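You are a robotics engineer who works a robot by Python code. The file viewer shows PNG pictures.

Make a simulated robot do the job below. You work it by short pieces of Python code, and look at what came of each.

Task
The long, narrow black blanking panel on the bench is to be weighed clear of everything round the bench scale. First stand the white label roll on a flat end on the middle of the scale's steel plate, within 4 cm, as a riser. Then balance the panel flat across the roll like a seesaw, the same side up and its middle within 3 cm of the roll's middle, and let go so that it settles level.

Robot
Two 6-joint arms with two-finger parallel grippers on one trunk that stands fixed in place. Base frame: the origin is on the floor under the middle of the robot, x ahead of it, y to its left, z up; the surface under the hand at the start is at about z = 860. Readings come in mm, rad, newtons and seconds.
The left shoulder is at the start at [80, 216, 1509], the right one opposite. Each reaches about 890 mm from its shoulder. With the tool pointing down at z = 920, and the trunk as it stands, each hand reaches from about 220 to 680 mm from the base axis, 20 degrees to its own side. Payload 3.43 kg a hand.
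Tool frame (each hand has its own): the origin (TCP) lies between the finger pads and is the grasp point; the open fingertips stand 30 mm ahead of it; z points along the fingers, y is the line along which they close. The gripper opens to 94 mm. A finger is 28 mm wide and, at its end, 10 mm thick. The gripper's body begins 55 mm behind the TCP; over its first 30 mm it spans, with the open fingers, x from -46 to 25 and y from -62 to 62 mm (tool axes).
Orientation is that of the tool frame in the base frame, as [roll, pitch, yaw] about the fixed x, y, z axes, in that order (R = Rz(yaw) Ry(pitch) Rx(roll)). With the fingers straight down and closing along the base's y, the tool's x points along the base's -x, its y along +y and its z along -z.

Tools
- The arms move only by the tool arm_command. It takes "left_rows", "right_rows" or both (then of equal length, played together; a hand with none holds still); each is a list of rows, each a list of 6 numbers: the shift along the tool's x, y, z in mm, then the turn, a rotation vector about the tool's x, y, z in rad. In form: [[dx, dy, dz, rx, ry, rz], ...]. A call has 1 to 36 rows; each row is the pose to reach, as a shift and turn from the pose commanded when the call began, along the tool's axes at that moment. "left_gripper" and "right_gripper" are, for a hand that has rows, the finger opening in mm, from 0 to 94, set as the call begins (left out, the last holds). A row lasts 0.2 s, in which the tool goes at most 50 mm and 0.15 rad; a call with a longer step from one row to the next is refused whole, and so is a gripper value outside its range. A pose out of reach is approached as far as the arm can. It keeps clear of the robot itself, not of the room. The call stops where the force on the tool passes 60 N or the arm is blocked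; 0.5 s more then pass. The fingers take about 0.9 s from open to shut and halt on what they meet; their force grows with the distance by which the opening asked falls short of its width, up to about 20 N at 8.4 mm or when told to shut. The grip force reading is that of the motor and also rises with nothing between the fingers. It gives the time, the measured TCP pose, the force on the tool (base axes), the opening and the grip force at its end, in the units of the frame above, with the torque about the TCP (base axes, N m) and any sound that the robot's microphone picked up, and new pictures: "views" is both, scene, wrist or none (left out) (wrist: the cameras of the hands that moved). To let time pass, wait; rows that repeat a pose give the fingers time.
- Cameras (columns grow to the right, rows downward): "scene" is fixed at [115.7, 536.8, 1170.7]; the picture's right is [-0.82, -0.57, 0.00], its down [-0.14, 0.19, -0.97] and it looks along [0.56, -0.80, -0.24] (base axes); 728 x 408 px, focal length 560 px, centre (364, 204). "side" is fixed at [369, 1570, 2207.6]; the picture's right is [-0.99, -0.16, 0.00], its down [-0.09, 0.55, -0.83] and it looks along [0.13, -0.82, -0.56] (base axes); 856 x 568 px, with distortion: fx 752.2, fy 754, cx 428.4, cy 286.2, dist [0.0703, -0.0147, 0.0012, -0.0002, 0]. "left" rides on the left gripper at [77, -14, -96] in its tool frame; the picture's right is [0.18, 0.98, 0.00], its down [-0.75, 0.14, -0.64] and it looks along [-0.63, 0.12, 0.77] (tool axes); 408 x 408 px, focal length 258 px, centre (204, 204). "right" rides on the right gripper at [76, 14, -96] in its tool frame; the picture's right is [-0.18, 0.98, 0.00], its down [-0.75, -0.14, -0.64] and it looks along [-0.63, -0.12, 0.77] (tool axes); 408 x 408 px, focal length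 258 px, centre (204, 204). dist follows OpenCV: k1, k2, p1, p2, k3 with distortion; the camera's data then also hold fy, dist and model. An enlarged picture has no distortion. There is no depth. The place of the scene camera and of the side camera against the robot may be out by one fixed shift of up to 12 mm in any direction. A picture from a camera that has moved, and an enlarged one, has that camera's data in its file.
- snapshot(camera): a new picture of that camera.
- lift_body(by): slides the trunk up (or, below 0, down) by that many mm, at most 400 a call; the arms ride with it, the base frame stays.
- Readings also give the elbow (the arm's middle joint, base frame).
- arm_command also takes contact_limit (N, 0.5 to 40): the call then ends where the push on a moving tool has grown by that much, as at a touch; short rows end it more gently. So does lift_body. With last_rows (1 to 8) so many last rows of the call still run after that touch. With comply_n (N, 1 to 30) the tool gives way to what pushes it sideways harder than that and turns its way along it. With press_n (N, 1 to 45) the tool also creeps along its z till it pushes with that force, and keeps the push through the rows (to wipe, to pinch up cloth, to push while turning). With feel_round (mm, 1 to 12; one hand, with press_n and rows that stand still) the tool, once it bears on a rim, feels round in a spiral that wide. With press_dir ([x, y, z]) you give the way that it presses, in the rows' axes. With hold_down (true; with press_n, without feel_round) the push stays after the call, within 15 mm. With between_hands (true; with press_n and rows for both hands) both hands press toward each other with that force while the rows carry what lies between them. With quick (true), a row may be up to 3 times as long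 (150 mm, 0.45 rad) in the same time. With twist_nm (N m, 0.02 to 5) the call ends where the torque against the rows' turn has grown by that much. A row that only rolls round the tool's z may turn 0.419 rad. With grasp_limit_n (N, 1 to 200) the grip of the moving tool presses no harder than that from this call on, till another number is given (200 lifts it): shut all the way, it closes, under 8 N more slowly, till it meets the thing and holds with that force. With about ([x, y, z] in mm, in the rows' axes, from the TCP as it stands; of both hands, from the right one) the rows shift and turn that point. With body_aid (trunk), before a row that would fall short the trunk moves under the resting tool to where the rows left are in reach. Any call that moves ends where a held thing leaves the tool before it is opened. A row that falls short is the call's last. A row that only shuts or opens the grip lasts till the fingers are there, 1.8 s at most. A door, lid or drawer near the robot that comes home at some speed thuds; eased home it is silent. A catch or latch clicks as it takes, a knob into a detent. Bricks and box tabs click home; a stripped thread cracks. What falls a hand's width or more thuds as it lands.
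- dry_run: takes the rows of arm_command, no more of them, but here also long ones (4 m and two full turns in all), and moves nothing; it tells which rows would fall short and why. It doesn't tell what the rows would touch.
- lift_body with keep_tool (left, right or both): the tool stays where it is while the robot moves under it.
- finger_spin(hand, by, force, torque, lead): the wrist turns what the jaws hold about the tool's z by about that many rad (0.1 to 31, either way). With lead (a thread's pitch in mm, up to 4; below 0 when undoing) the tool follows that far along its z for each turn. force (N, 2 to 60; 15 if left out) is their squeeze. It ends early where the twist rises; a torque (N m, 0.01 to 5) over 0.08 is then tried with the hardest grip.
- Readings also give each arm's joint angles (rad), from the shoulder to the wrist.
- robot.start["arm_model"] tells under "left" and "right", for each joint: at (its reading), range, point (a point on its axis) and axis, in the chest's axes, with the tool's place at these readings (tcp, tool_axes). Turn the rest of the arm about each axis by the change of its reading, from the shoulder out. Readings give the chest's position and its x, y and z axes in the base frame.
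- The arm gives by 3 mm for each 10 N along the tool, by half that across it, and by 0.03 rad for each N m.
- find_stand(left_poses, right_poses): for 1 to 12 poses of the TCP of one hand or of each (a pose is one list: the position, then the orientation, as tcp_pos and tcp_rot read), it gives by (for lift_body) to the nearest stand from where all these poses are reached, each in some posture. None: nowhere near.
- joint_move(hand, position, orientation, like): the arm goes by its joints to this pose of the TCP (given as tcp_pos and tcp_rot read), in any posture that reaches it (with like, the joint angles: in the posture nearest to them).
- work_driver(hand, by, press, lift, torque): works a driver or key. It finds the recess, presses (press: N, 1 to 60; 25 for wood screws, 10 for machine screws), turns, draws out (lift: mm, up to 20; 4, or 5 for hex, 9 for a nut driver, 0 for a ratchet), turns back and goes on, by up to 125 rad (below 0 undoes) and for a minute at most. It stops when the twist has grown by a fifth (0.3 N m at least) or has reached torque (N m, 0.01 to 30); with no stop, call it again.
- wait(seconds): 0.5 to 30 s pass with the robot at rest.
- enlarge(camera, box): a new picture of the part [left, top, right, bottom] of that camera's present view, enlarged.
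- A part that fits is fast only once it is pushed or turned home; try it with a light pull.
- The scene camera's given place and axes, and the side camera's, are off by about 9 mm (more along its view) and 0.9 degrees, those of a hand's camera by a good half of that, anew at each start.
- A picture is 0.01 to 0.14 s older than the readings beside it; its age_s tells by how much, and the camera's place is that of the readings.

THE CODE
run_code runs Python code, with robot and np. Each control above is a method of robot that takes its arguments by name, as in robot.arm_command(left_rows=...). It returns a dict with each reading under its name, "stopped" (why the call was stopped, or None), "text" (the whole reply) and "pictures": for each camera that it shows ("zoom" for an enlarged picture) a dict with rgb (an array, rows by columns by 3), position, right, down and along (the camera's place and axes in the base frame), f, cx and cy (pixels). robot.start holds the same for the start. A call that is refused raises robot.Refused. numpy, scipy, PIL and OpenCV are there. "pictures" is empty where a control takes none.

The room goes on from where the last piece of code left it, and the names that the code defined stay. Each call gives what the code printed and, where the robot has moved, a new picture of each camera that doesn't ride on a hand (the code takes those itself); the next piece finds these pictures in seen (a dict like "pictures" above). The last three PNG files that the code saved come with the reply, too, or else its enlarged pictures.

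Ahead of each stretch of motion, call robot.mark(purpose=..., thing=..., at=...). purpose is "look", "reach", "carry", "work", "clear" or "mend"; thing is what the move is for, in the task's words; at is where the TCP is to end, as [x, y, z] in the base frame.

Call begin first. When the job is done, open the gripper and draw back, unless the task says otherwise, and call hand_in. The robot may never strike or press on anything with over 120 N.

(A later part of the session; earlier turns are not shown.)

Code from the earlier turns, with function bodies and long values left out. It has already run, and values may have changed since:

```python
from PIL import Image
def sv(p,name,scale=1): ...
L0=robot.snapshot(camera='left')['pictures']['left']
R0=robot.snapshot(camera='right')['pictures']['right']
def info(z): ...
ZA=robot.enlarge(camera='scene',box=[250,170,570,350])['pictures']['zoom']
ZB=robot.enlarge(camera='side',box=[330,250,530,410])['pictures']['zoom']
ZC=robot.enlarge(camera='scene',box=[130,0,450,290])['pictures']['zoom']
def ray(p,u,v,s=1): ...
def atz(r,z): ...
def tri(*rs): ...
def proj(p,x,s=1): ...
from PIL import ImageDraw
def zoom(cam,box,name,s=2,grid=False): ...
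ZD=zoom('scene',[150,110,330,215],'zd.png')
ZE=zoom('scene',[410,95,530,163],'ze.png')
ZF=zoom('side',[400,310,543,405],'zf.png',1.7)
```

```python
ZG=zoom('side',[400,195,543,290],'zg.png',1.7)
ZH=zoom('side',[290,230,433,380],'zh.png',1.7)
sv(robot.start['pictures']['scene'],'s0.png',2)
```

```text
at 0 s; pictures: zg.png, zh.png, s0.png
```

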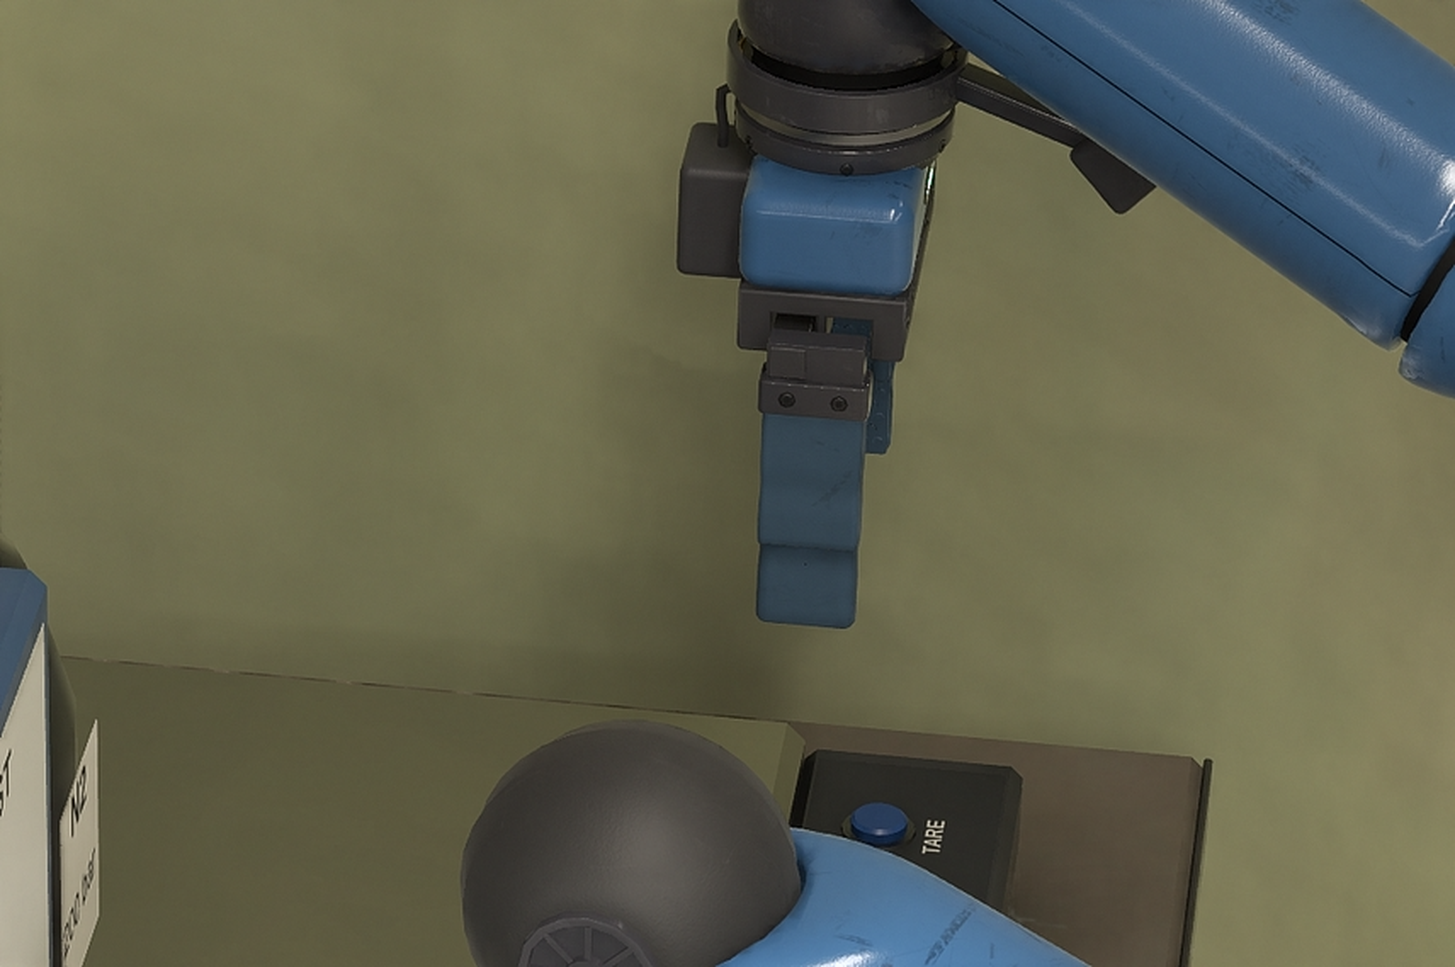

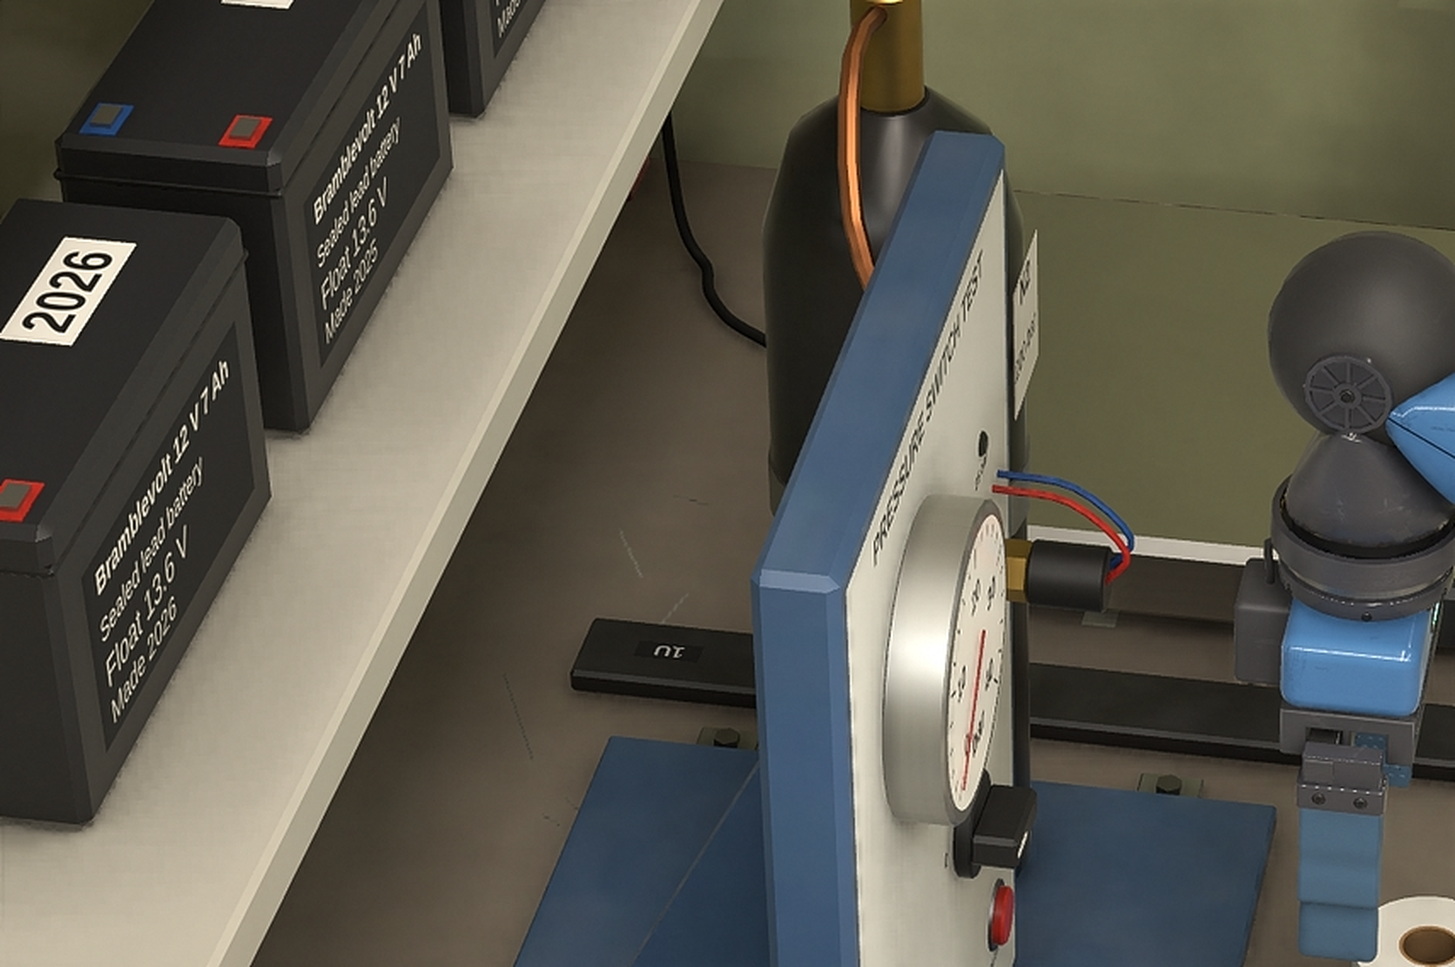

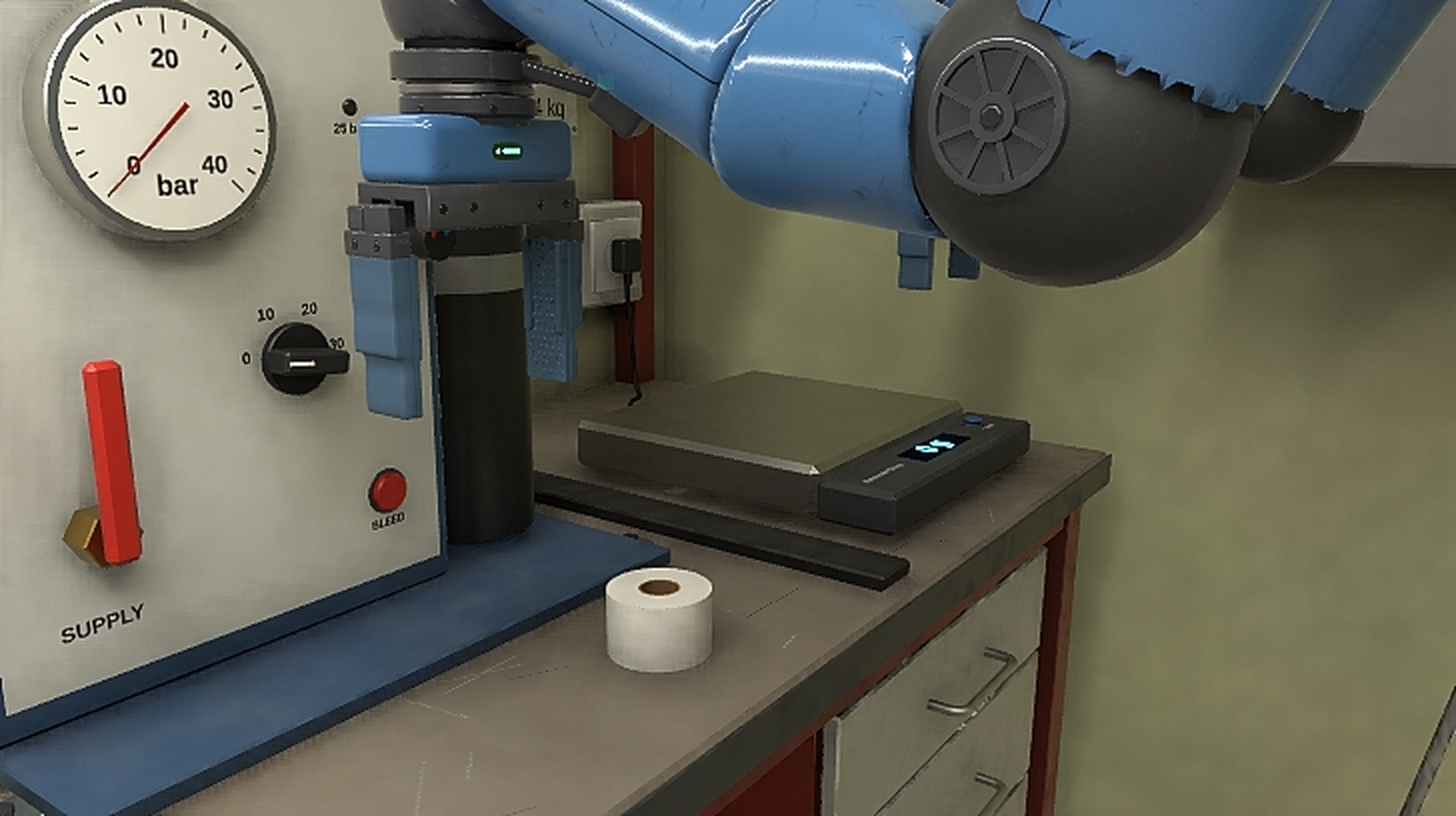

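```python
from scipy.spatial.transform import Rotation as Rot
from scipy.optimize import least_squares
S=robot.start
def Rm(rpy): return Rot.from_euler('xyz',rpy).as_matrix()
def pose(r,h): return np.array(r[h+'_tcp_pos'],float),Rm(r[h+'_tcp_rot'])
PL=pose(S,'left');PR=pose(S,'right')
cams=['scene','side','left','right']
def corr(p,c):
    B=np.array([p['right'],p['down'],p['along']],float).T
    B2=B@Rot.from_rotvec(c[3:6]).as_matrix()
    q=dict(p);q['position']=np.array(p['position'],float)+B@c[:3];q['right'],q['down'],q['along']=B2.T
    return q
# observations: (cam, pic, scale, u, v, name, toolpose or None)
OBS=[]
def ob(cam,p,s,lst,tp=None):
    for n,u,v in lst: OBS.append((cam,p,s,u,v,n,tp))
# tool points: t(x sign)(y sign)
TP={'t++':([13,47.1,30],[1,.5,.7]),'t-+':([-13,47.1,30],[1,.5,.7]),'t+-':([13,-47.1,30],[1,.5,.7]),'t--':([-13,-47.1,30],[1,.5,.7]),
    'to+':([0,55,29.5],[.5,1.5,1]),'s1':([-7,64,-48],[5,10,10]),'s2':([7,64,-48],[5,10,10]),
    'b+':([22,20,-62],[5,5,8]),'b-':([22,-20,-62],[5,5,8]),'B+':([22,38,-62],[5,5,8]),'B-':([22,-38,-62],[5,5,8])}
ob('scene',ZD,2,[('t--',915,604),('t+-',1061,629),('t++',505,765),('s1',237,92),('s2',324,101)],PL)
ob('scene',ZC,2,[('B+',535,294),('b+',578,292),('b-',672,286),('B-',707,284)],PL)
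ob('scene',ZE,2,[('t--',776,524),('t+-',942,537),('t++',680,599)],PR)
ob('side',ZF,1.7,[('to+',571,700),('t+-',686,428),('s1',541,448),('s2',607,454)],PL)
ob('side',ZG,1.7,[('to+',804,625),('t+-',889,454),('s1',786,400),('s2',838,404)],PR)
ob('left',L0,2,[('t+-',209,236),('t--',213,334),('t++',604,304),('t-+',562,391),('b-',195,605),('b+',685,648)],PL)
ob('right',R0,2,[('t+-',241,317),('t--',271,386),('t++',579,258),('t-+',577,341),('b-',219,573),('b+',560,535),('B-',93,586),('B+',716,517)],PR)
ob('scene',ZA,2,[('roll',364,561),('tare',1073,180),('pNR',1035,139),('pNL',714,284),('pFR',577,69),('pFL',188,182),('panNLb',870,569),('panNRt',926,496),('panNLt',868,535),('rig',386,473),('bolt',299,441),('scr1',680,562),('scr2',658,684),('d1',900,264),('d2',967,277),('d3',1074,221),('d4',1010,210),('bench',1374,254)])
ob('scene',ZC,2,[('bleed',462,692),('hole',404,151),('levertop',54,510)])
ob('scene',S['pictures']['scene'],2,[('rigL',2,775),('scr3',470,766)])
ob('side',ZF,1.7,[('roll',718,680),('panNLb',1032,449),('panNRt',1043,331),('panNLt',1031,416),('rig',472,461),('bolt',305,420),('scr1',838,493),('scr2',957,687),('bleed',47,632)])
ob('side',ZG,1.7,[('tare',879,819),('pNR',787,724),('bench',1195,758)])
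ob('side',ZB,1.7,[('hole',553,297),('levertop',545,810)])
ob('left',L0,2,[('roll',125.5,61.5),('bleed',257,447),('scr3',492,109)])
ob('right',R0,2,[('tare',293,170),('pNR',234,256),('pNL',812,151),('d1',605,124),('d2',609,50),('d3',387,98),('d4',399,165)])
PRI={'scr1':(2,860,3),'scr2':(2,860,3),'scr3':(2,860,3),'bench':(2,860,3)}
EQ=[(2,['scr1','scr2','scr3','bench']),(2,['pNR','pNL','pFR','pFL']),(2,['d1','d2','d3','d4']),(2,['panNRt','panNLt']),(2,['rig','rigL'])]
def BA(verbose=True):
    global C,W
    names=sorted({o[5] for o in OBS});ix={n:24+3*i for i,n in enumerate(names)}
    x0=np.zeros(24+3*len(names))
    for n in names:
        if n in TP: x0[ix[n]:ix[n]+3]=TP[n][0]
        else:
            rs=[ray(o[1],o[3],o[4],o[2]) for o in OBS if o[5]==n]
            x0[ix[n]:ix[n]+3]=tri(*rs)[0] if len(rs)>1 else atz(rs[0],890)
    def res(x):
        r=[]
        for cam,p,s,u,v,n,tp in OBS:
            X=x[ix[n]:ix[n]+3]
            if tp is not None: X=tp[0]+tp[1]@X
            q=corr(p,x[6*cams.index(cam):][:6])
            sg={'scene':0.001,'side':0.0005,'left':0.005,'right':0.005}[cam]
            r+=list((proj(q,X,s)-[u,v])/s/p['f']/sg)
        for i,c in enumerate(cams):
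            sg=[9,9,18,.012,.012,.012] if i<2 else [4,4,12,.008,.008,.008]
            r+=list(x[6*i:6*i+6]/sg)
        for n in names:
            if n in TP: r+=list((x[ix[n]:ix[n]+3]-TP[n][0])/TP[n][1])
            if n in PRI: a,v,sg=PRI[n];r.append((x[ix[n]+a]-v)/sg)
        for a,ns in EQ:
            for n in ns[1:]: r.append((x[ix[n]+a]-x[ix[ns[0]]+a])/0.4)
        return np.array(r)
    f=least_squares(res,x0,loss='soft_l1',x_scale='jac')
    C={c:f.x[6*i:6*i+6] for i,c in enumerate(cams)};W={n:f.x[ix[n]:ix[n]+3] for n in names}
    cov=np.linalg.pinv(f.jac.T@f.jac);sd=np.sqrt(np.diag(cov))
    if verbose:
        for c in cams: print(c,C[c][:3],np.degrees(C[c][3:]))
        for n in names: print(n,W[n].round(1),sd[ix[n]:ix[n]+3].round(1))
    r=res(f.x)
    for i,o in enumerate(OBS):
        if np.abs(r[2*i:2*i+2]).max()>2: print('res',o[0],o[5],r[2*i:2*i+2])
BA()
```

```text
scene [ 1.895  7.506 -0.266] [ 0.177  0.666 -0.351]
side [-2.81   5.734  3.21 ] [0.714 0.222 0.058]
left [ 0.545  1.975 16.975] [ 0.213 -0.134  0.127]
right [-1.277  1.605 -2.696] [-0.085  0.044  0.214]
B+ [ 24.3  39.1 -63.1] [0.9 0.7 0.8]
B- [ 25.1 -38.5 -63.3] [1.4 1.4 0.9]
b+ [ 24.4  21.5 -63. ] [0.9 0.6 0.7]
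b- [ 24.9 -21.1 -63.3] [1.2 0.8 0.8]
bench [ 411.7 -579.7  860.4] [1.4 3.3 1.1]
bleed [667.   99.6 945.7] [1.4 1.3 1.3]
bolt [631.  -93.2 867.9] [1.7 2.3 1.7]
d1 [ 515.  -311.1  899.6] [1.2 1.4 0.9]
d2 [ 486.6 -310.5  899.6] [1.2 1.4 0.9]
d3 [ 485.6 -408.9  899.7] [1.2 1.4 0.9]
d4 [ 513.9 -409.4  899.7] [1.4 1.6 0.9]
hole [ 669.7  108.8 1179.3] [1.5 1.4 1.3]
levertop [ 643.1  277.9 1059.8] [1.4 1.3 1.1]
pFL [ 791.9 -220.2  908.7] [5.5 5.6 1.1]
pFR [ 790.  -509.   908.7] [6.  8.3 1.1]
pNL [ 542.6 -218.3  908.7] [1.3 1.5 1. ]
pNR [ 540.7 -502.2  908.7] [1.3 2.  1. ]
panNLb [ 429.9 -120.3  861.5] [1.5 2.9 1.8]
panNLt [ 431.  -120.5  872.4] [1.4 2.5 1.5]
panNRt [ 430.7 -160.   872.4] [1.3 2.5 1.5]
rig [581.8 -77.1 872.2] [1.6 2.3 1.6]
rigL [654.6 340.1 872.2] [3.3 1.9 1.7]
roll [501.5  37.6 900.3] [1.2 1.4 1.3]
s1 [ -8.3  62.1 -48. ] [1.1 1.1 0.8]
s2 [  6.6  62.  -48. ] [1.1 1.1 0.8]
scr1 [481.3 -93.7 860.5] [1.3 1.9 1. ]
scr2 [442.  -16.3 860.4] [1.3 1.8 1.1]
scr3 [496.9 196.8 860.6] [1.4 1.2 1.1]
t++ [13.2 47.4 30. ] [0.6 0.5 0.5]
t+- [ 13.8 -47.3  30. ] [0.7 0.5 0.5]
t-+ [-13.5  47.2  29.8] [0.8 0.5 0.7]
t-- [-12.8 -47.5  30.2] [0.7 0.5 0.5]
tare [ 506.5 -459.4  903.5] [1.1 1.7 1.4]
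to+ [-0.2 56.  29.9] [0.5 1.4 1. ]
at 0 s; pictures: none, as the robot has not moved
```

```python
def cr(cam,p,u,v,s): return ray(corr(p,C[cam]),u,v,s)
print('roll edge',[np.linalg.norm(atz(cr('scene',ZA,u,v,2),900.3)-W['roll']).round(1) for u,v in [(244,562),(484,560),(364,516),(364,608)]])
print('roll edge',[np.linalg.norm(atz(cr('side',ZF,u,v,1.7),900.3)-W['roll']).round(1) for u,v in [(840,682),(718,602),(718,760)]])
print('roll bottom',atz(cr('scene',ZA,364,753,2),860),atz(cr('side',ZF,714,878,1.7),860))
print('panel far',[atz(cr('side',ZH,u,v,1.7),z).round(1) for u,v,z in [(595,619,872),(573,669,872),(572,689,861),(752,633,872),(752,684,872),(752,707,861)]])
print('panel near',[atz(cr('side',ZF,u,v,1.7),z).round(1) for u,v,z in [(1043,331,872),(1031,416,872),(1032,449,861),(88,233,872),(88,318,872),(88,351,861)]])
print('panel scene',[atz(cr('scene',ZA,u,v,2),z).round(1) for u,v,z in [(80,296,872),(80,333,872),(80,366,861),(931,501,870),(875,546,870)]])
print('bottle base',[atz(cr('scene',ZC,u,v,2),872).round(1) for u,v in [(664,735),(640,757),(600,766),(545,768)]])
for z in (1150,1200,1250,1300): print('bottle neck',z,atz(cr('side',ZH,890,100,1.7),z).round(0),'rig top corner',atz(cr('side',ZH,1000,145,1.7),z).round(0))
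def aty(r,y): o,d=r; return o+d*(y-o[1])/d[1]
def atx(r,x): o,d=r; return o+d*(x-o[0])/d[0]
print('bottle sides',[aty(cr('side',ZH,u,v,1.7),-10).round(0) for u,v in [(764,270),(1027,260),(1029,760)]])
print('rig face edge',[atx(cr('scene',ZC,u,v,2),672).round(0) for u,v in [(540,805),(522,370)]],atx(cr('side',ZH,1003,145,1.7),672))
print('switch',tri(cr('scene',ZD,575,85,2),cr('side',ZF,210,100,1.7)))
for z in (1150,1200,1250): print('shelf',z,atz(cr('side',ZH,722,0,1.7),z).round(0),atz(cr('side',ZH,260,967,1.7),z).round(0))
print('cable',tri(cr('scene',ZA,321,128,2),cr('side',ZH,706,270,1.7)), atz(cr('side',ZH,765,340,1.7),863))
print('scale foot tab',atz(cr('side',ZF,196,165,1.7),861))
AM=S['arm_model']
def fk(h,q):
    m=AM[h];R=np.eye(3);t=np.zeros(3);pts=[]
    for i in range(7):
        p=np.array(m['point'][i]);a=np.array(m['axis'][i]);pts.append(R@p+t)
        if np.linalg.norm(a)<.5: continue
        Ri=Rot.from_rotvec(a/np.linalg.norm(a)*(q[i]-m['at'][i])).as_matrix()
        t=t+R@(p-Ri@p);R=R@Ri
    return R@np.array(m['tcp'])+t,R@np.array(m['tool_axes']).T,pts
def ik(h,P,R,cz,q0=None):
    q0=np.array(AM[h]['at'] if q0 is None else q0,float)
    def r(q):
        p,Rr,_=fk(h,q);return np.r_[p+[0,0,cz]-P,200*Rot.from_matrix(Rr@R.T).as_rotvec(),q[2]]
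    f=least_squares(r,q0);return f.x,np.linalg.norm(f.fun)
DOWN=np.diag([-1.,1,-1])
def ori(tilt=0,yaw=0): return Rot.from_euler('z',np.radians(yaw)).as_matrix()@Rot.from_euler('y',-np.radians(tilt)).as_matrix()@DOWN
for dz in (0,-50,-100,-150,-200):
    print('trunk',dz)
    for n,P in [('roll',(501,38,895)),('roll up',(501,38,970)),('mid',(560,-130,980)),('plate',(666,-362,944)),('panel',(671,-142,892)),('panel up',(671,-142,1010)),('place',(666,-362,981))]:
        q,e=ik('right',np.array(P),ori(),1507.5+dz);print('  ',n,q.round(2),round(e,1),(fk('right',q)[2][3]+[0,0,1507.5+dz]).round(0))
```

```text
roll edge [np.float64(31.9), np.float64(31.8), np.float64(32.2), np.float64(30.7)]
roll edge [np.float64(31.5), np.float64(31.3), np.float64(32.0)]
roll bottom [483.095  61.919 860.   ] [497.953  69.296 860.   ]
panel far [array([ 909. , -163.4,  872. ]), array([ 909.2, -124.9,  872. ]), array([ 910.2, -124.3,  861. ]), array([ 835.4, -164.4,  872. ]), array([ 826.7, -126.9,  872. ]), array([ 826.6, -124.2,  861. ])]
panel near [array([ 430.7, -160.7,  872. ]), array([ 431.1, -121.5,  872. ]), array([ 430.1, -120.8,  861. ]), array([ 705.5, -162.9,  872. ]), array([ 698.3, -123.6,  872. ]), array([ 698.3, -122.5,  861. ])]
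panel scene [array([ 800.6, -164.6,  872. ]), array([ 766.5, -129.2,  872. ]), array([ 762.4, -124.3,  861. ]), array([ 430.2, -162.8,  870. ]), array([ 427.8, -118.8,  870. ])]
bottle base [array([702.1, -62.6, 872. ]), array([687.8, -29.6, 872. ]), array([695.1,  -7.6, 872. ]), array([716. ,  11.1, 872. ])]
bottle neck 1150 [ 767. -182. 1150.] rig top corner [ 713. -153. 1150.]
bottle neck 1200 [ 748.  -99. 1200.] rig top corner [ 697.  -71. 1200.]
bottle neck 1250 [ 729.  -16. 1250.] rig top corner [ 681.   11. 1250.]
bottle neck 1300 [ 710.   68. 1300.] rig top corner [ 665.   93. 1300.]
bottle sides [array([ 781.,  -10., 1171.]), array([ 675.,  -10., 1186.]), array([678., -10., 938.])]
rig face edge [array([672.,  54., 876.]), array([ 672.,   51., 1085.])] [ 672.      49.368 1273.587]
switch (array([ 627.8,   82.5, 1103.5]), [0.6, 0.6])
shelf 1150 [ 857. -256. 1150.] [ 857.  404. 1150.]
shelf 1200 [ 834. -169. 1200.] [ 834.  460. 1200.]
shelf 1250 [ 811.  -82. 1250.] [ 811.  515. 1250.]
cable (array([ 932.2, -479.5,  863.2]), [1.7, 1.7]) [ 887.905 -417.709  863.   ]
scale foot tab [ 682.866 -214.851  861.   ]
trunk 0
   roll [-0.54  0.44 -0.    0.95  0.   -1.39  0.54] 0.0 [ 239. -119. 1195.]
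   roll up [-0.54  0.39  0.    1.26  0.   -1.65  0.54] 0.0 [ 227. -127. 1187.]
   mid [-0.18  0.38  0.    1.31  0.   -1.69  0.18] 0.0 [ 245. -186. 1185.]
   plate [ 0.24  0.93  0.    0.22  0.   -1.1  -0.24] 14.2 [ 382. -291. 1320.]
   panel [-0.12  0.85  0.    0.22  0.   -0.97  0.12] 30.9 [ 374. -179. 1296.]
   panel up [-0.12  0.79 -0.    0.7   0.   -1.49  0.12] 0.0 [ 360. -181. 1278.]
   place [ 0.24  0.98  0.    0.22  0.   -1.2  -0.24] 0.5 [ 392. -293. 1336.]
trunk -50
   roll [-0.54  0.4   0.    1.17  0.   -1.57  0.54] 0.0 [ 229. -126. 1138.]
   roll up [-0.54  0.4   0.    1.41  0.   -1.8   0.54] 0.0 [ 229. -126. 1138.]
   mid [-0.18  0.39 -0.    1.45  0.   -1.84  0.18] 0.0 [ 249. -185. 1137.]
   plate [ 0.24  0.88  0.    0.47  0.   -1.35 -0.24] 0.0 [ 374. -289. 1255.]
   panel [-0.12  0.92 -0.    0.22  0.   -1.11  0.12] 9.5 [ 388. -177. 1268.]
   panel up [-0.12  0.76 -0.    0.91  0.   -1.67  0.12] 0.0 [ 354. -181. 1220.]
   place [ 0.24  0.81  0.    0.72  0.   -1.53 -0.24] 0.0 [ 360. -285. 1235.]
trunk -100
   roll [-0.54  0.39  0.    1.34  0.   -1.73  0.54] 0.0 [ 227. -127. 1087.]
   roll up [-0.54  0.42  0.    1.52  0.   -1.95  0.54] 0.0 [ 236. -121. 1093.]
   mid [-0.18  0.42  0.    1.56  0.   -1.98  0.18] 0.0 [ 259. -184. 1092.]
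   plate [ 0.24  0.8   0.    0.78  0.   -1.58 -0.24] 0.0 [ 358. -285. 1183.]
   panel [-0.12  0.81  0.    0.59  0.   -1.41  0.12] 0.0 [ 366. -180. 1186.]
   panel up [-0.12  0.77  0.    1.05  0.   -1.82  0.12] 0.0 [ 356. -181. 1173.]
   place [ 0.24  0.8   0.    0.91  0.   -1.7  -0.24] 0.0 [ 356. -285. 1181.]
trunk -150
   roll [-0.54  0.41 -0.    1.47  0.   -1.88  0.54] 0.0 [ 232. -124. 1040.]
   roll up [-0.54  0.47 -0.    1.61  0.   -2.08  0.54] 0.0 [ 248. -114. 1051.]
   mid [-0.18  0.47  0.    1.65  0.   -2.12  0.18] 0.0 [ 274. -181. 1052.]
   plate [ 0.24  0.8  -0.    0.95  0.   -1.74 -0.24] 0.0 [ 356. -285. 1131.]
   panel [-0.12  0.76 -0.    0.85  0.   -1.61  0.12] 0.0 [ 355. -181. 1121.]
   panel up [-0.12  0.8  -0.    1.14  0.   -1.95  0.12] 0.0 [ 364. -180. 1133.]
   place [ 0.24  0.81  0.    1.03  0.   -1.85 -0.24] 0.0 [ 360. -285. 1136.]
trunk -200
   roll [-0.54  0.44  0.    1.57  0.   -2.02  0.54] 0.0 [ 242. -118.  996.]
   roll up [-0.54  0.53 -0.    1.68  0.   -2.21  0.54] 0.0 [ 264. -104. 1014.]
   mid [-0.18  0.54 -0.    1.71  0.   -2.25  0.18] 0.0 [ 293. -178. 1015.]
   plate [ 0.24  0.82  0.    1.06  0.   -1.88 -0.24] 0.0 [ 362. -286. 1088.]
   panel [-0.12  0.76 -0.    1.    0.   -1.77  0.12] 0.0 [ 355. -181. 1071.]
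   panel up [-0.12  0.86 -0.    1.2   0.   -2.06  0.12] 0.0 [ 376. -179. 1098.]
   place [ 0.24  0.85  0.    1.12  0.   -1.97 -0.24] 0.0 [ 368. -288. 1097.]
at 0 s; pictures: none, as the robot has not moved
```

```python
from scipy.interpolate import CubicSpline, PchipInterpolator
def path(P0,wps,n):
    pts=np.array([P0]+list(wps),float)
    d=np.r_[0,np.cumsum(np.linalg.norm(np.diff(pts,axis=0),axis=1))]
    f=PchipInterpolator(d,pts,axis=0)
    dense=f(np.linspace(0,d[-1],600));s=np.r_[0,np.cumsum(np.linalg.norm(np.diff(dense,axis=0),axis=1))]
    t=np.arange(1,n+1)/n;e=t*t*(3-2*t)
    return np.array([np.interp(e*s[-1],s,dense[:,k]) for k in range(3)]).T,e
def mkrows(p0,wps,n,Rend=None,pad=0):
    P0,R0_=p0
    pts,e=path(P0,wps,n)
    rv=np.zeros(3) if Rend is None else Rot.from_matrix(R0_.T@Rend).as_rotvec()
    rows=[[float(a) for a in np.r_[R0_.T@(p-P0),rv*k]] for p,k in zip(pts,e)]
    return rows+[rows[-1]]*pad
def show(r,h='right'):
    print('stopped',r['stopped'],'t',r['time_s'],'chest',r.get('chest position'))
    for k in ('tcp_pos','tcp_rot','force','ft_torque','finger_gap','finger_force','joint angles'): print(' ',h,k,r.get(h+'_'+k))
print('label edge',atx(cr('scene',ZC,724,160,2),675))
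print(robot.find_stand(right_poses=[[501,38,898,np.pi,0,np.pi],[666,-362,946,np.pi,0,np.pi],[670,-143,891,np.pi,0,np.pi],[666,-362,1005,np.pi,0,np.pi]])['text'])
robot.mark(purpose='reach',thing='white label roll',at=[501.5,37.6,898])
r=robot.lift_body(by=-90);print(r['text'])
RR=mkrows(pose(r,'right'),[(537,-200,968),(501.5,37.6,955)],16,DOWN)
LR=mkrows(pose(r,'left'),[(528,216,r['left_tcp_pos'][2]),(524,275,r['left_tcp_pos'][2])],8,None,8)
print(robot.dry_run(left_rows=LR,right_rows=RR)['text'])
```

```text
label edge [ 675.     -92.05  1180.358]
by: None
time_s: 1.6
left_tcp_pos: [519.2, 157.2, 980.0]
left_tcp_rot: [-3.14, 0.002, -3.141]
left_force: [-0.2, -0.3, -0.2]
left_ft_torque: [0.01, 0.0, -0.01]
left_finger_gap: 94.2
left_finger_force: 0.1
left_joint angles: [-0.131, 0.291, 0.0, 1.723, 0.0, -2.011, 0.131]
left_elbow: [221.1, 196.0, 1084.0]
right_tcp_pos: [525.5, -406.6, 978.8]
right_tcp_rot: [-3.141, 0.001, 3.141]
right_force: [0.9, 0.3, 0.3]
right_ft_torque: [-0.01, 0.01, -0.02]
right_finger_gap: 94.1
right_finger_force: 0.0
right_joint angles: [0.405, 0.401, 0.0, 1.557, 0.0, -1.957, -0.405]
right_elbow: [241.8, -284.5, 1099.7]
trunk travel left (down, up): [-750.0, 90.0]
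chest position: [0.5, -1.3, 1418.8]
chest axes: [[1.0, 0.0, -0.0002], [0.0, 1.0, 0.0001], [0.0002, -0.0001, 1.0]]
every row is in reach
at 2 s; pictures: scene, side
```

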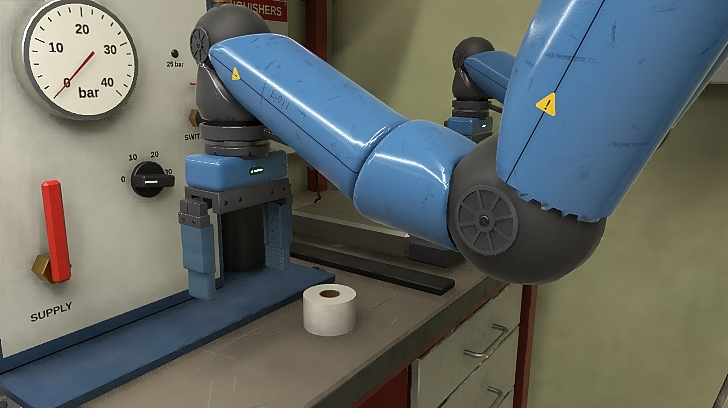

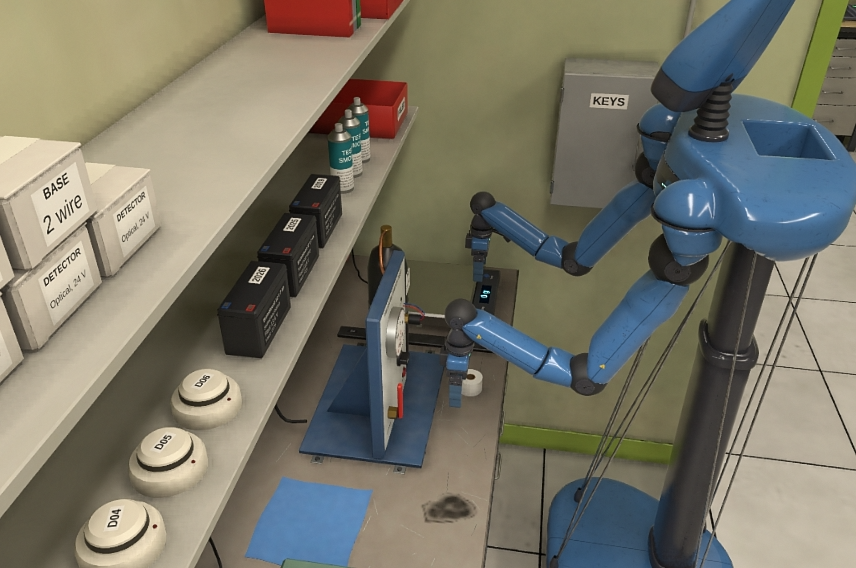

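```python
print('bottle label',[atx(cr('side',ZH,u,v,1.7),675).round(0) for u,v in [(1036,230),(1014,290),(1015,415),(1038,350)]])
for P in [(501.5,37.6,898),(666,-362,946),(670,-143,891),(670,-143,1005),(666,-362,1005),(666,-362,980)]:
    print(P,robot.dry_run(right_rows=mkrows(pose(r,'right'),[P],1,DOWN))['text'],'|',robot.find_stand(right_poses=[list(P)+[np.pi,0,np.pi]])['text'])
```

```text
bottle label [array([ 675.,  -30., 1188.]), array([ 675.,   18., 1189.]), array([ 675.,   20., 1133.]), array([ 675.,  -30., 1131.])]
(501.5, 37.6, 898) every row is in reach | by: -100.0
(666, -362, 946) every row is in reach | by: -100.0
(670, -143, 891) every row is in reach | by: -200.0
(670, -143, 1005) every row is in reach | by: 0.0
(666, -362, 1005) every row is in reach | by: -100.0
(666, -362, 980) every row is in reach | by: -100.0
at 2 s; pictures: scene, side
```

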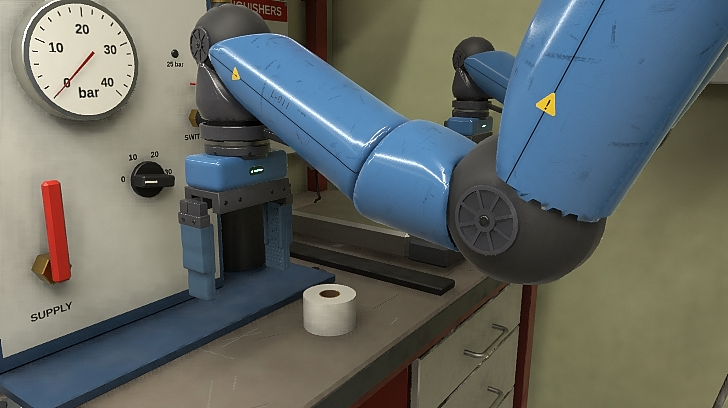

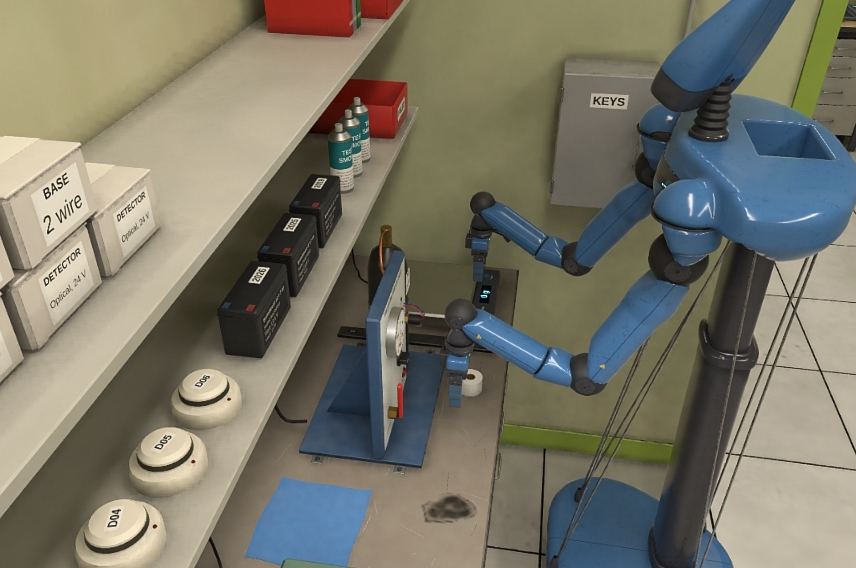

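```python
robot.mark(purpose='reach',thing='white label roll',at=[501.5,37.6,898])
r=robot.arm_command(left_rows=LR,right_rows=RR,views='wrist');show(r);show(r,'left')
R1=r['pictures']['right'];PR1=pose(r,'right')
def overlay(cam,p,name,s,polys):
    im=Image.fromarray(np.asarray(p['rgb']).astype(np.uint8));im=im.resize((int(im.width*s),int(im.height*s)),Image.LANCZOS)
    d=ImageDraw.Draw(im);q=corr(p,C[cam])
    for pl in polys:
        for X in pl:
            if (np.array(X)-q['position'])@q['along']<5: continue
            u,v=proj(q,X,s);d.ellipse([u-1.5,v-1.5,u+1.5,v+1.5],fill=(255,0,0))
    im.save(name)
def circ(c,rad,n=36): return [np.array(c)+rad*np.array([np.cos(a),np.sin(a),0]) for a in np.linspace(0,2*np.pi,n,endpoint=False)]+[np.array(c)]
overlay('right',R1,'r1.png',2,[circ(W['roll'],31.7)])
```

```text
stopped None t 5.3 chest [0.5, -1.1, 1418.8]
  right tcp_pos [499.3, 37.7, 955.3]
  right tcp_rot [-3.141, 0.001, 3.141]
  right force [-0.4, 0.2, -0.5]
  right ft_torque [-0.02, -0.02, -0.04]
  right finger_gap 94.1
  right finger_force 0.0
  right joint angles [-0.543, 0.405, 0.0, 1.473, 0.0, -1.878, 0.543]
stopped None t 5.3 chest [0.5, -1.1, 1418.8]
  left tcp_pos [523.8, 275.8, 978.9]
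  left tcp_rot [-3.14, 0.002, -3.141]
  left force [-0.8, -0.5, 0.4]
  left ft_torque [-0.01, 0.04, 0.0]
  left finger_gap 94.2
  left finger_force 0.0
  left joint angles [0.134, 0.302, 0.0, 1.703, 0.0, -2.004, -0.134]
at 5 s; pictures: scene, side, r1.png
```

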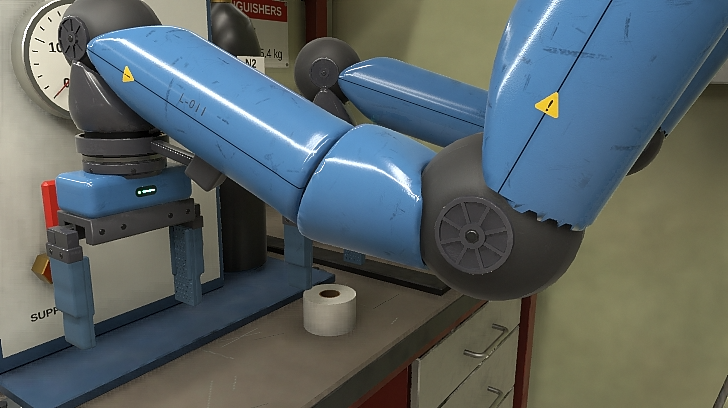

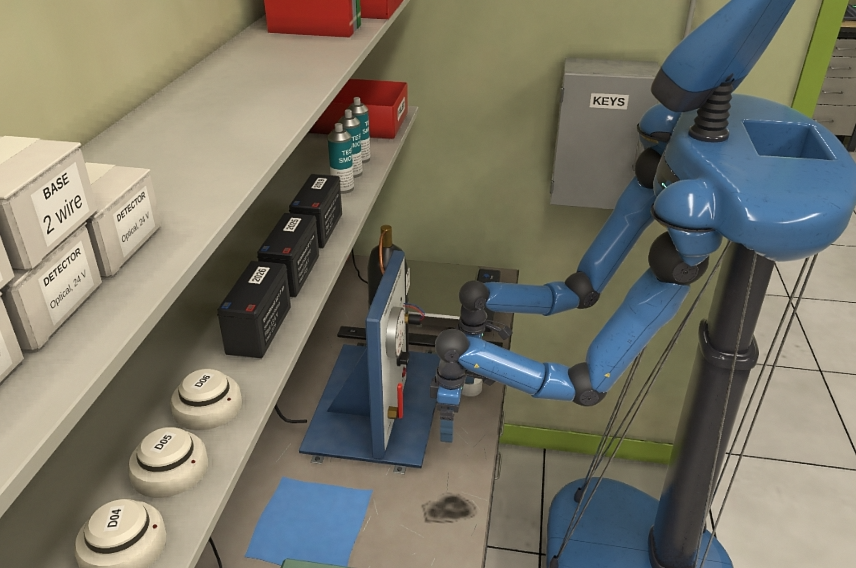

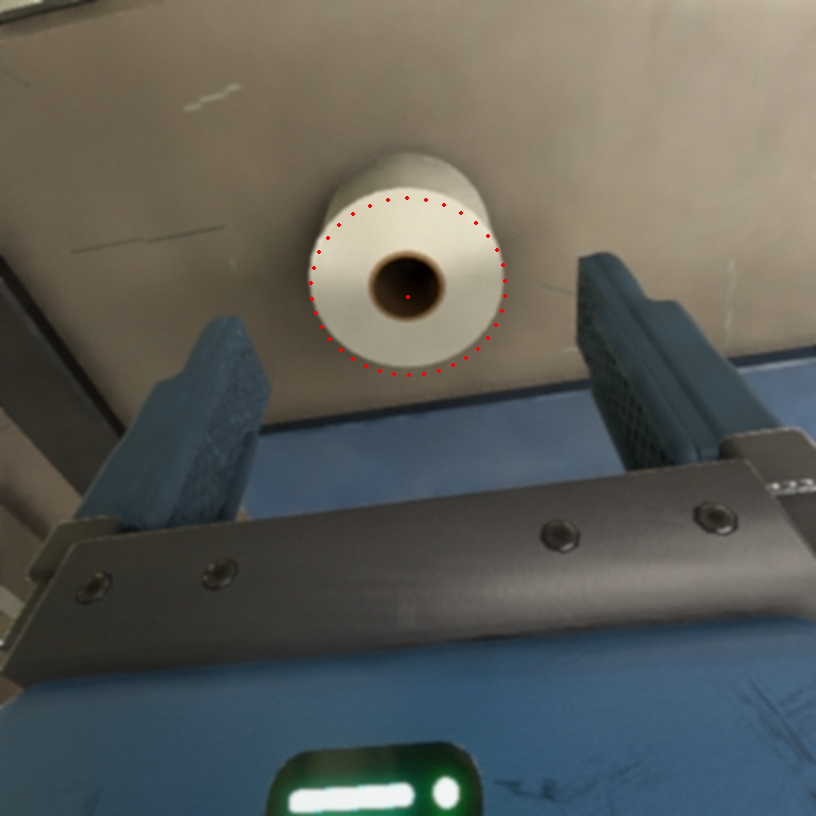

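```python
sn=robot.snapshot(camera='right');R1b=sn['pictures']['right'];info(R1);info(R1b);print(sn['text'])
sv(R1b,'r1b.png',2)
ob('right',R1,2,[('roll',407,286),('scr1',72,251),('scr2',212,97),('scr3',731,302)])
OBS[:]=[o for o in OBS if o[5]!='rigL'];EQ.pop()
BA()
```

```text
{'position': array([ 422.4,   53.6, 1050.4]), 'right': array([ 0.184,  0.983, -0.002]), 'down': array([ 0.754, -0.14 ,  0.642]), 'along': array([ 0.631, -0.119, -0.767]), 'f': 257.8, 'cx': 204.0, 'cy': 204.0, 'age_s': 0.032, 'rgb': (408, 408, 3)}
{'position': array([ 422.4,   53.6, 1050.4]), 'right': array([ 0.184,  0.983, -0.002]), 'down': array([ 0.754, -0.14 ,  0.642]), 'along': array([ 0.631, -0.119, -0.767]), 'f': 257.8, 'cx': 204.0, 'cy': 204.0, 'age_s': 0.032, 'rgb': (408, 408, 3)}
taken
scene [ 2.743  6.488 -1.714] [ 0.095  0.613 -0.37 ]
side [-2.571  2.086 -2.16 ] [0.614 0.207 0.022]
left [ 0.153  2.162 16.186] [ 0.172 -0.038  0.18 ]
right [-2.333  1.924 -3.725] [-0.109  0.575 -0.193]
B+ [ 24.5  39.2 -63.7] [0.9 0.7 0.8]
B- [ 24.4 -39.5 -63.7] [1.4 1.4 0.9]
b+ [ 24.4  21.4 -63.6] [0.9 0.7 0.7]
b- [ 24.6 -21.6 -63.8] [1.2 0.9 0.8]
bench [ 411.8 -581.6  858.9] [1.4 3.2 1.2]
bleed [667.4  99.6 945.4] [1.4 1.3 1.3]
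bolt [631.1 -93.2 867.4] [1.7 2.4 1.7]
d1 [ 514.2 -310.1  899.4] [1.2 1.5 0.9]
d2 [ 485.7 -309.8  899.4] [1.3 1.6 0.9]
d3 [ 485.4 -408.8  899.5] [1.2 1.5 0.9]
d4 [ 513.8 -409.   899.5] [1.5 1.7 0.9]
hole [ 670.2  108.7 1179.7] [1.5 1.5 1.3]
levertop [ 643.3  278.3 1060.1] [1.4 1.4 1.1]
pFL [ 790.6 -218.3  908.7] [5.4 5.5 1.2]
pFR [ 788.2 -505.6  908.7] [5.9 8.2 1.2]
pNL [ 541.1 -216.4  908.8] [1.3 1.8 1.1]
pNR [ 541.1 -501.7  908.7] [1.3 2.  1.1]
panNLb [ 429.5 -120.2  861.3] [1.5 2.9 1.9]
panNLt [ 430.6 -120.4  872.2] [1.3 2.4 1.5]
panNRt [ 430.3 -160.   872.2] [1.3 2.5 1.5]
rig [581.8 -77.1 871.8] [1.6 2.3 1.6]
roll [501.1  37.6 899.9] [1.1 1.  1.1]
s1 [ -8.3  62.2 -48.5] [1.1 1.1 0.8]
s2 [  6.7  62.1 -48.5] [1.  1.1 0.8]
scr1 [481.1 -94.  858.9] [1.3 1.8 1.2]
scr2 [441.4 -16.9 859.1] [1.2 1.3 1.2]
scr3 [501.6 192.6 858.5] [4.  3.6 1.3]
t++ [13.3 47.6 29.9] [0.6 0.6 0.5]
t+- [ 13.7 -47.5  29.9] [0.7 0.6 0.5]
t-+ [-13.5  47.4  29.7] [0.8 0.5 0.7]
t-- [-13.  -47.6  30.1] [0.7 0.6 0.5]
tare [ 506.7 -459.5  903.1] [1.1 1.7 1.3]
to+ [-0.1 55.9 29.9] [0.5 1.4 1. ]
res scene scr3 [ 0.032 -2.814]
res left scr3 [-5.012  3.447]
res right roll [0.136 3.553]
res right scr3 [ 38.769 -50.113]
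at 5 s; pictures: r1b.png
```

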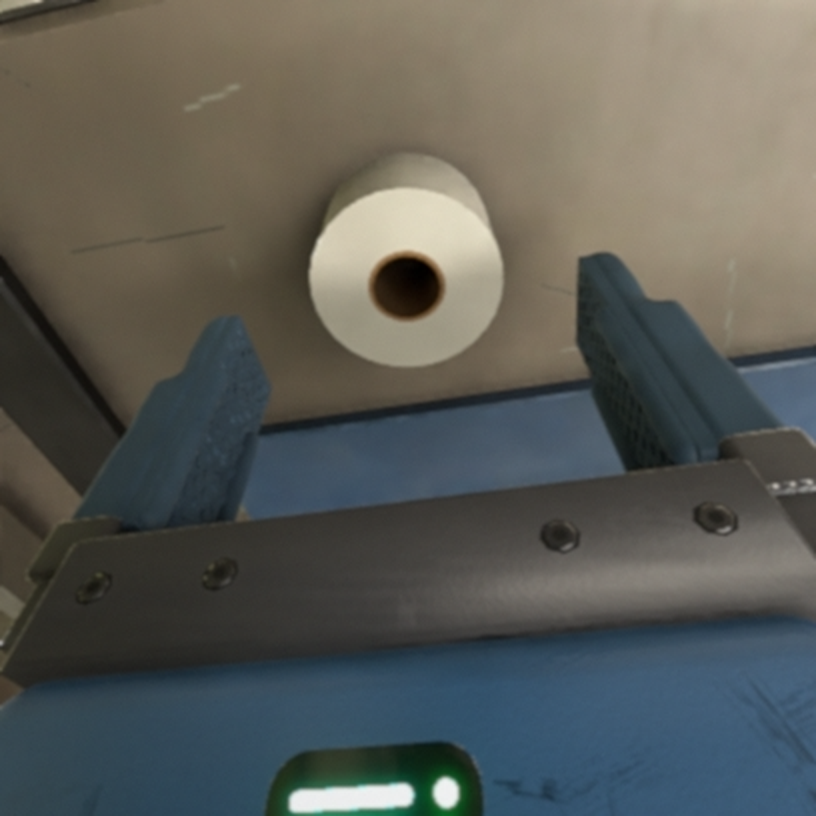

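```python
OBS[:]=[o for o in OBS if not(o[5]=='scr3' and o[0]=='right')];BA(False)
CMD=np.array([499.4,38.2,955.2])   # commanded TCP of the right hand, tool straight down
def go(wps,n,pad=0,dry=False,**kw):
    global CMD
    rows=mkrows((CMD,DOWN),wps,n,None,pad)
    if dry: return robot.dry_run(right_rows=rows)['text']
    r=robot.arm_command(right_rows=rows,**kw)
    CMD=np.array(wps[-1],float) if r['stopped'] is None else np.array(r['right_tcp_pos'],float)
    return r
robot.mark(purpose='reach',thing='white label roll',at=[499.5,37.8,898])
r=go([(499.5,37.8,898)],5);show(r)
if r['stopped'] is None:
    r=robot.arm_command(right_rows=[[0]*6],right_gripper=54,views='wrist');show(r)
    R2=r['pictures']['right'];overlay('right',R2,'r2.png',2,[circ((499.5,37.8,900),31.7)])
print(go([(506,32,935),(560,-110,968),(655,-335,972),(666,-361,958)],14,dry=True))
```

```text
res right roll [0.328 2.524]
stopped None t 6.7 chest [0.4, -1.1, 1418.8]
  right tcp_pos [500.5, 37.8, 898.0]
  right tcp_rot [-3.141, 0.001, 3.141]
  right force [0.4, -0.4, -0.9]
  right ft_torque [-0.03, 0.01, 0.02]
  right finger_gap 94.1
  right finger_force 0.0
  right joint angles [-0.543, 0.387, 0.0, 1.321, 0.0, -1.709, 0.543]
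stopped None t 7.6 chest [0.4, -1.1, 1418.8]
  right tcp_pos [501.0, 38.0, 898.0]
  right tcp_rot [-3.141, -0.001, 3.141]
  right force [-1.1, 0.1, -1.3]
  right ft_torque [0.0, 0.02, 0.0]
  right finger_gap 63.8
  right finger_force 19.9
  right joint angles [-0.543, 0.387, 0.0, 1.319, 0.0, -1.709, 0.543]
every row is in reach
at 8 s; pictures: scene, side, r2.png
```

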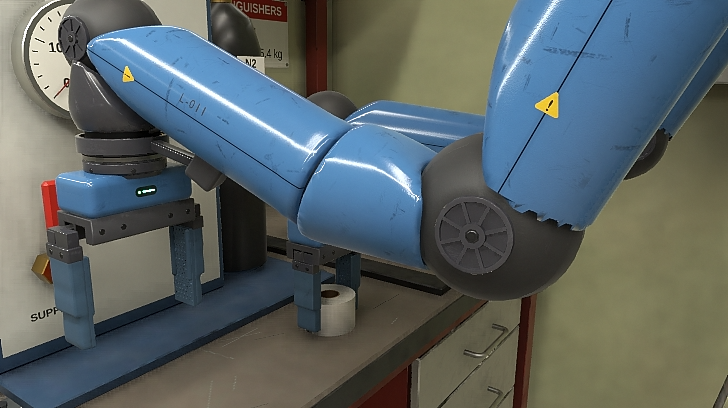

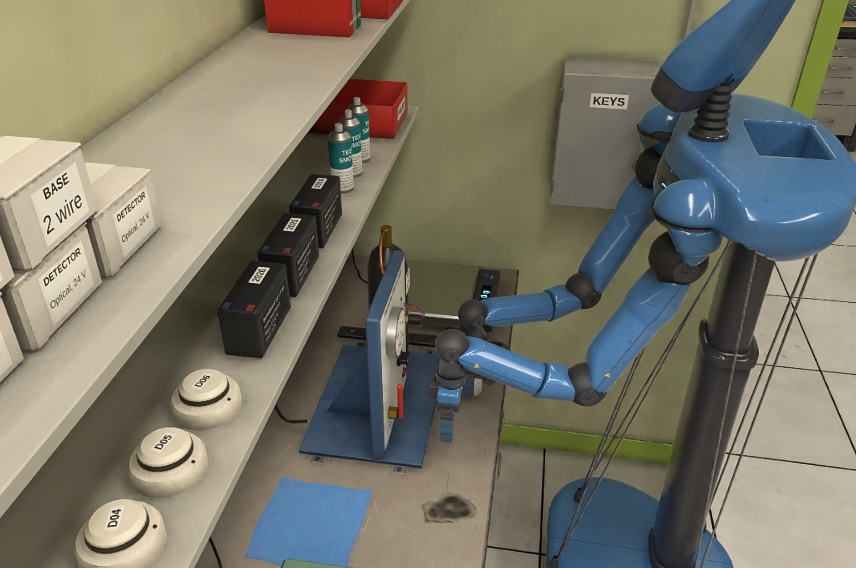

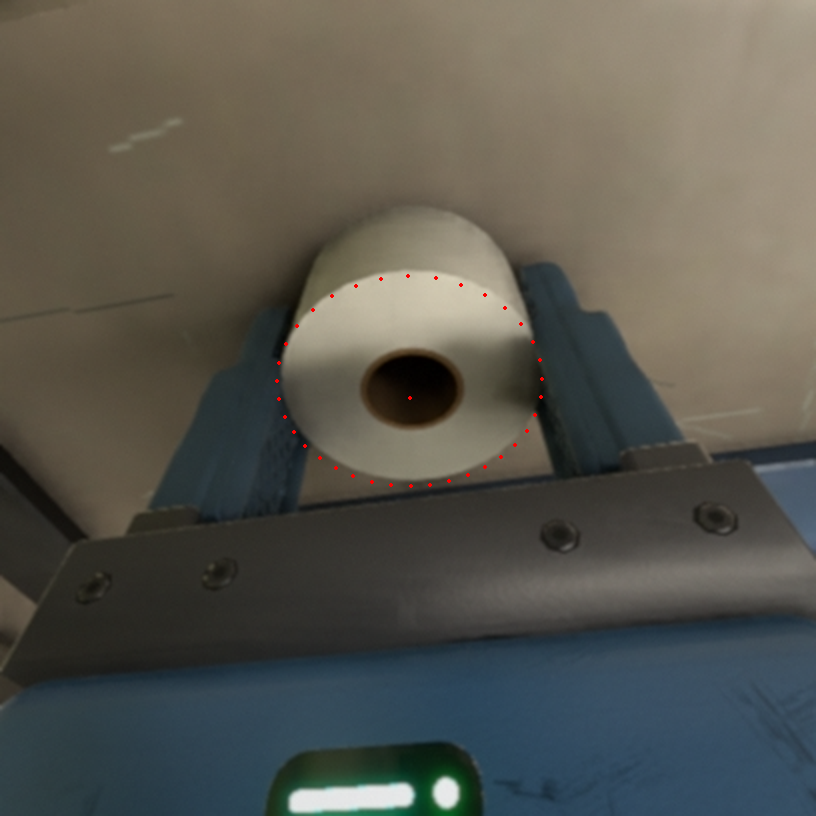

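```python
CMD=np.array([500.2,37.8,898.0])
robot.mark(purpose='carry',thing='white label roll',at=[665,-361,946])
r=go([(504,32,935),(555,-110,970),(654,-335,973),(665,-361,955)],18,views='wrist');show(r)
R3=r['pictures']['right'];PR3=pose(r,'right')
def seg(a,b,n=20): return list(np.linspace(np.array(a,float),np.array(b,float),n))
plate=[seg(W[a],W[b]) for a,b in [('pNL','pNR'),('pNR','pFR'),('pFR','pFL'),('pFL','pNL')]]
overlay('right',R3,'r3.png',2,[circ(CMD+[0,0,2],31.7)]+plate)
z=robot.enlarge(camera='side',box=[330,230,530,363])['pictures']['zoom'];overlay('side',z,'z3.png',1.7,plate);Z3=z
```

```text
stopped None t 11.6 chest [0.6, -1.3, 1418.8]
  right tcp_pos [665.7, -361.0, 955.2]
  right tcp_rot [-3.141, -0.001, 3.141]
  right force [-1.4, 0.3, -1.3]
  right ft_torque [-0.01, -0.02, 0.02]
  right finger_gap 63.8
  right finger_force 20.0
  right joint angles [0.243, 0.796, 0.0, 0.792, 0.0, -1.59, -0.243]
at 12 s; pictures: scene, side, r3.png, z3.png
```

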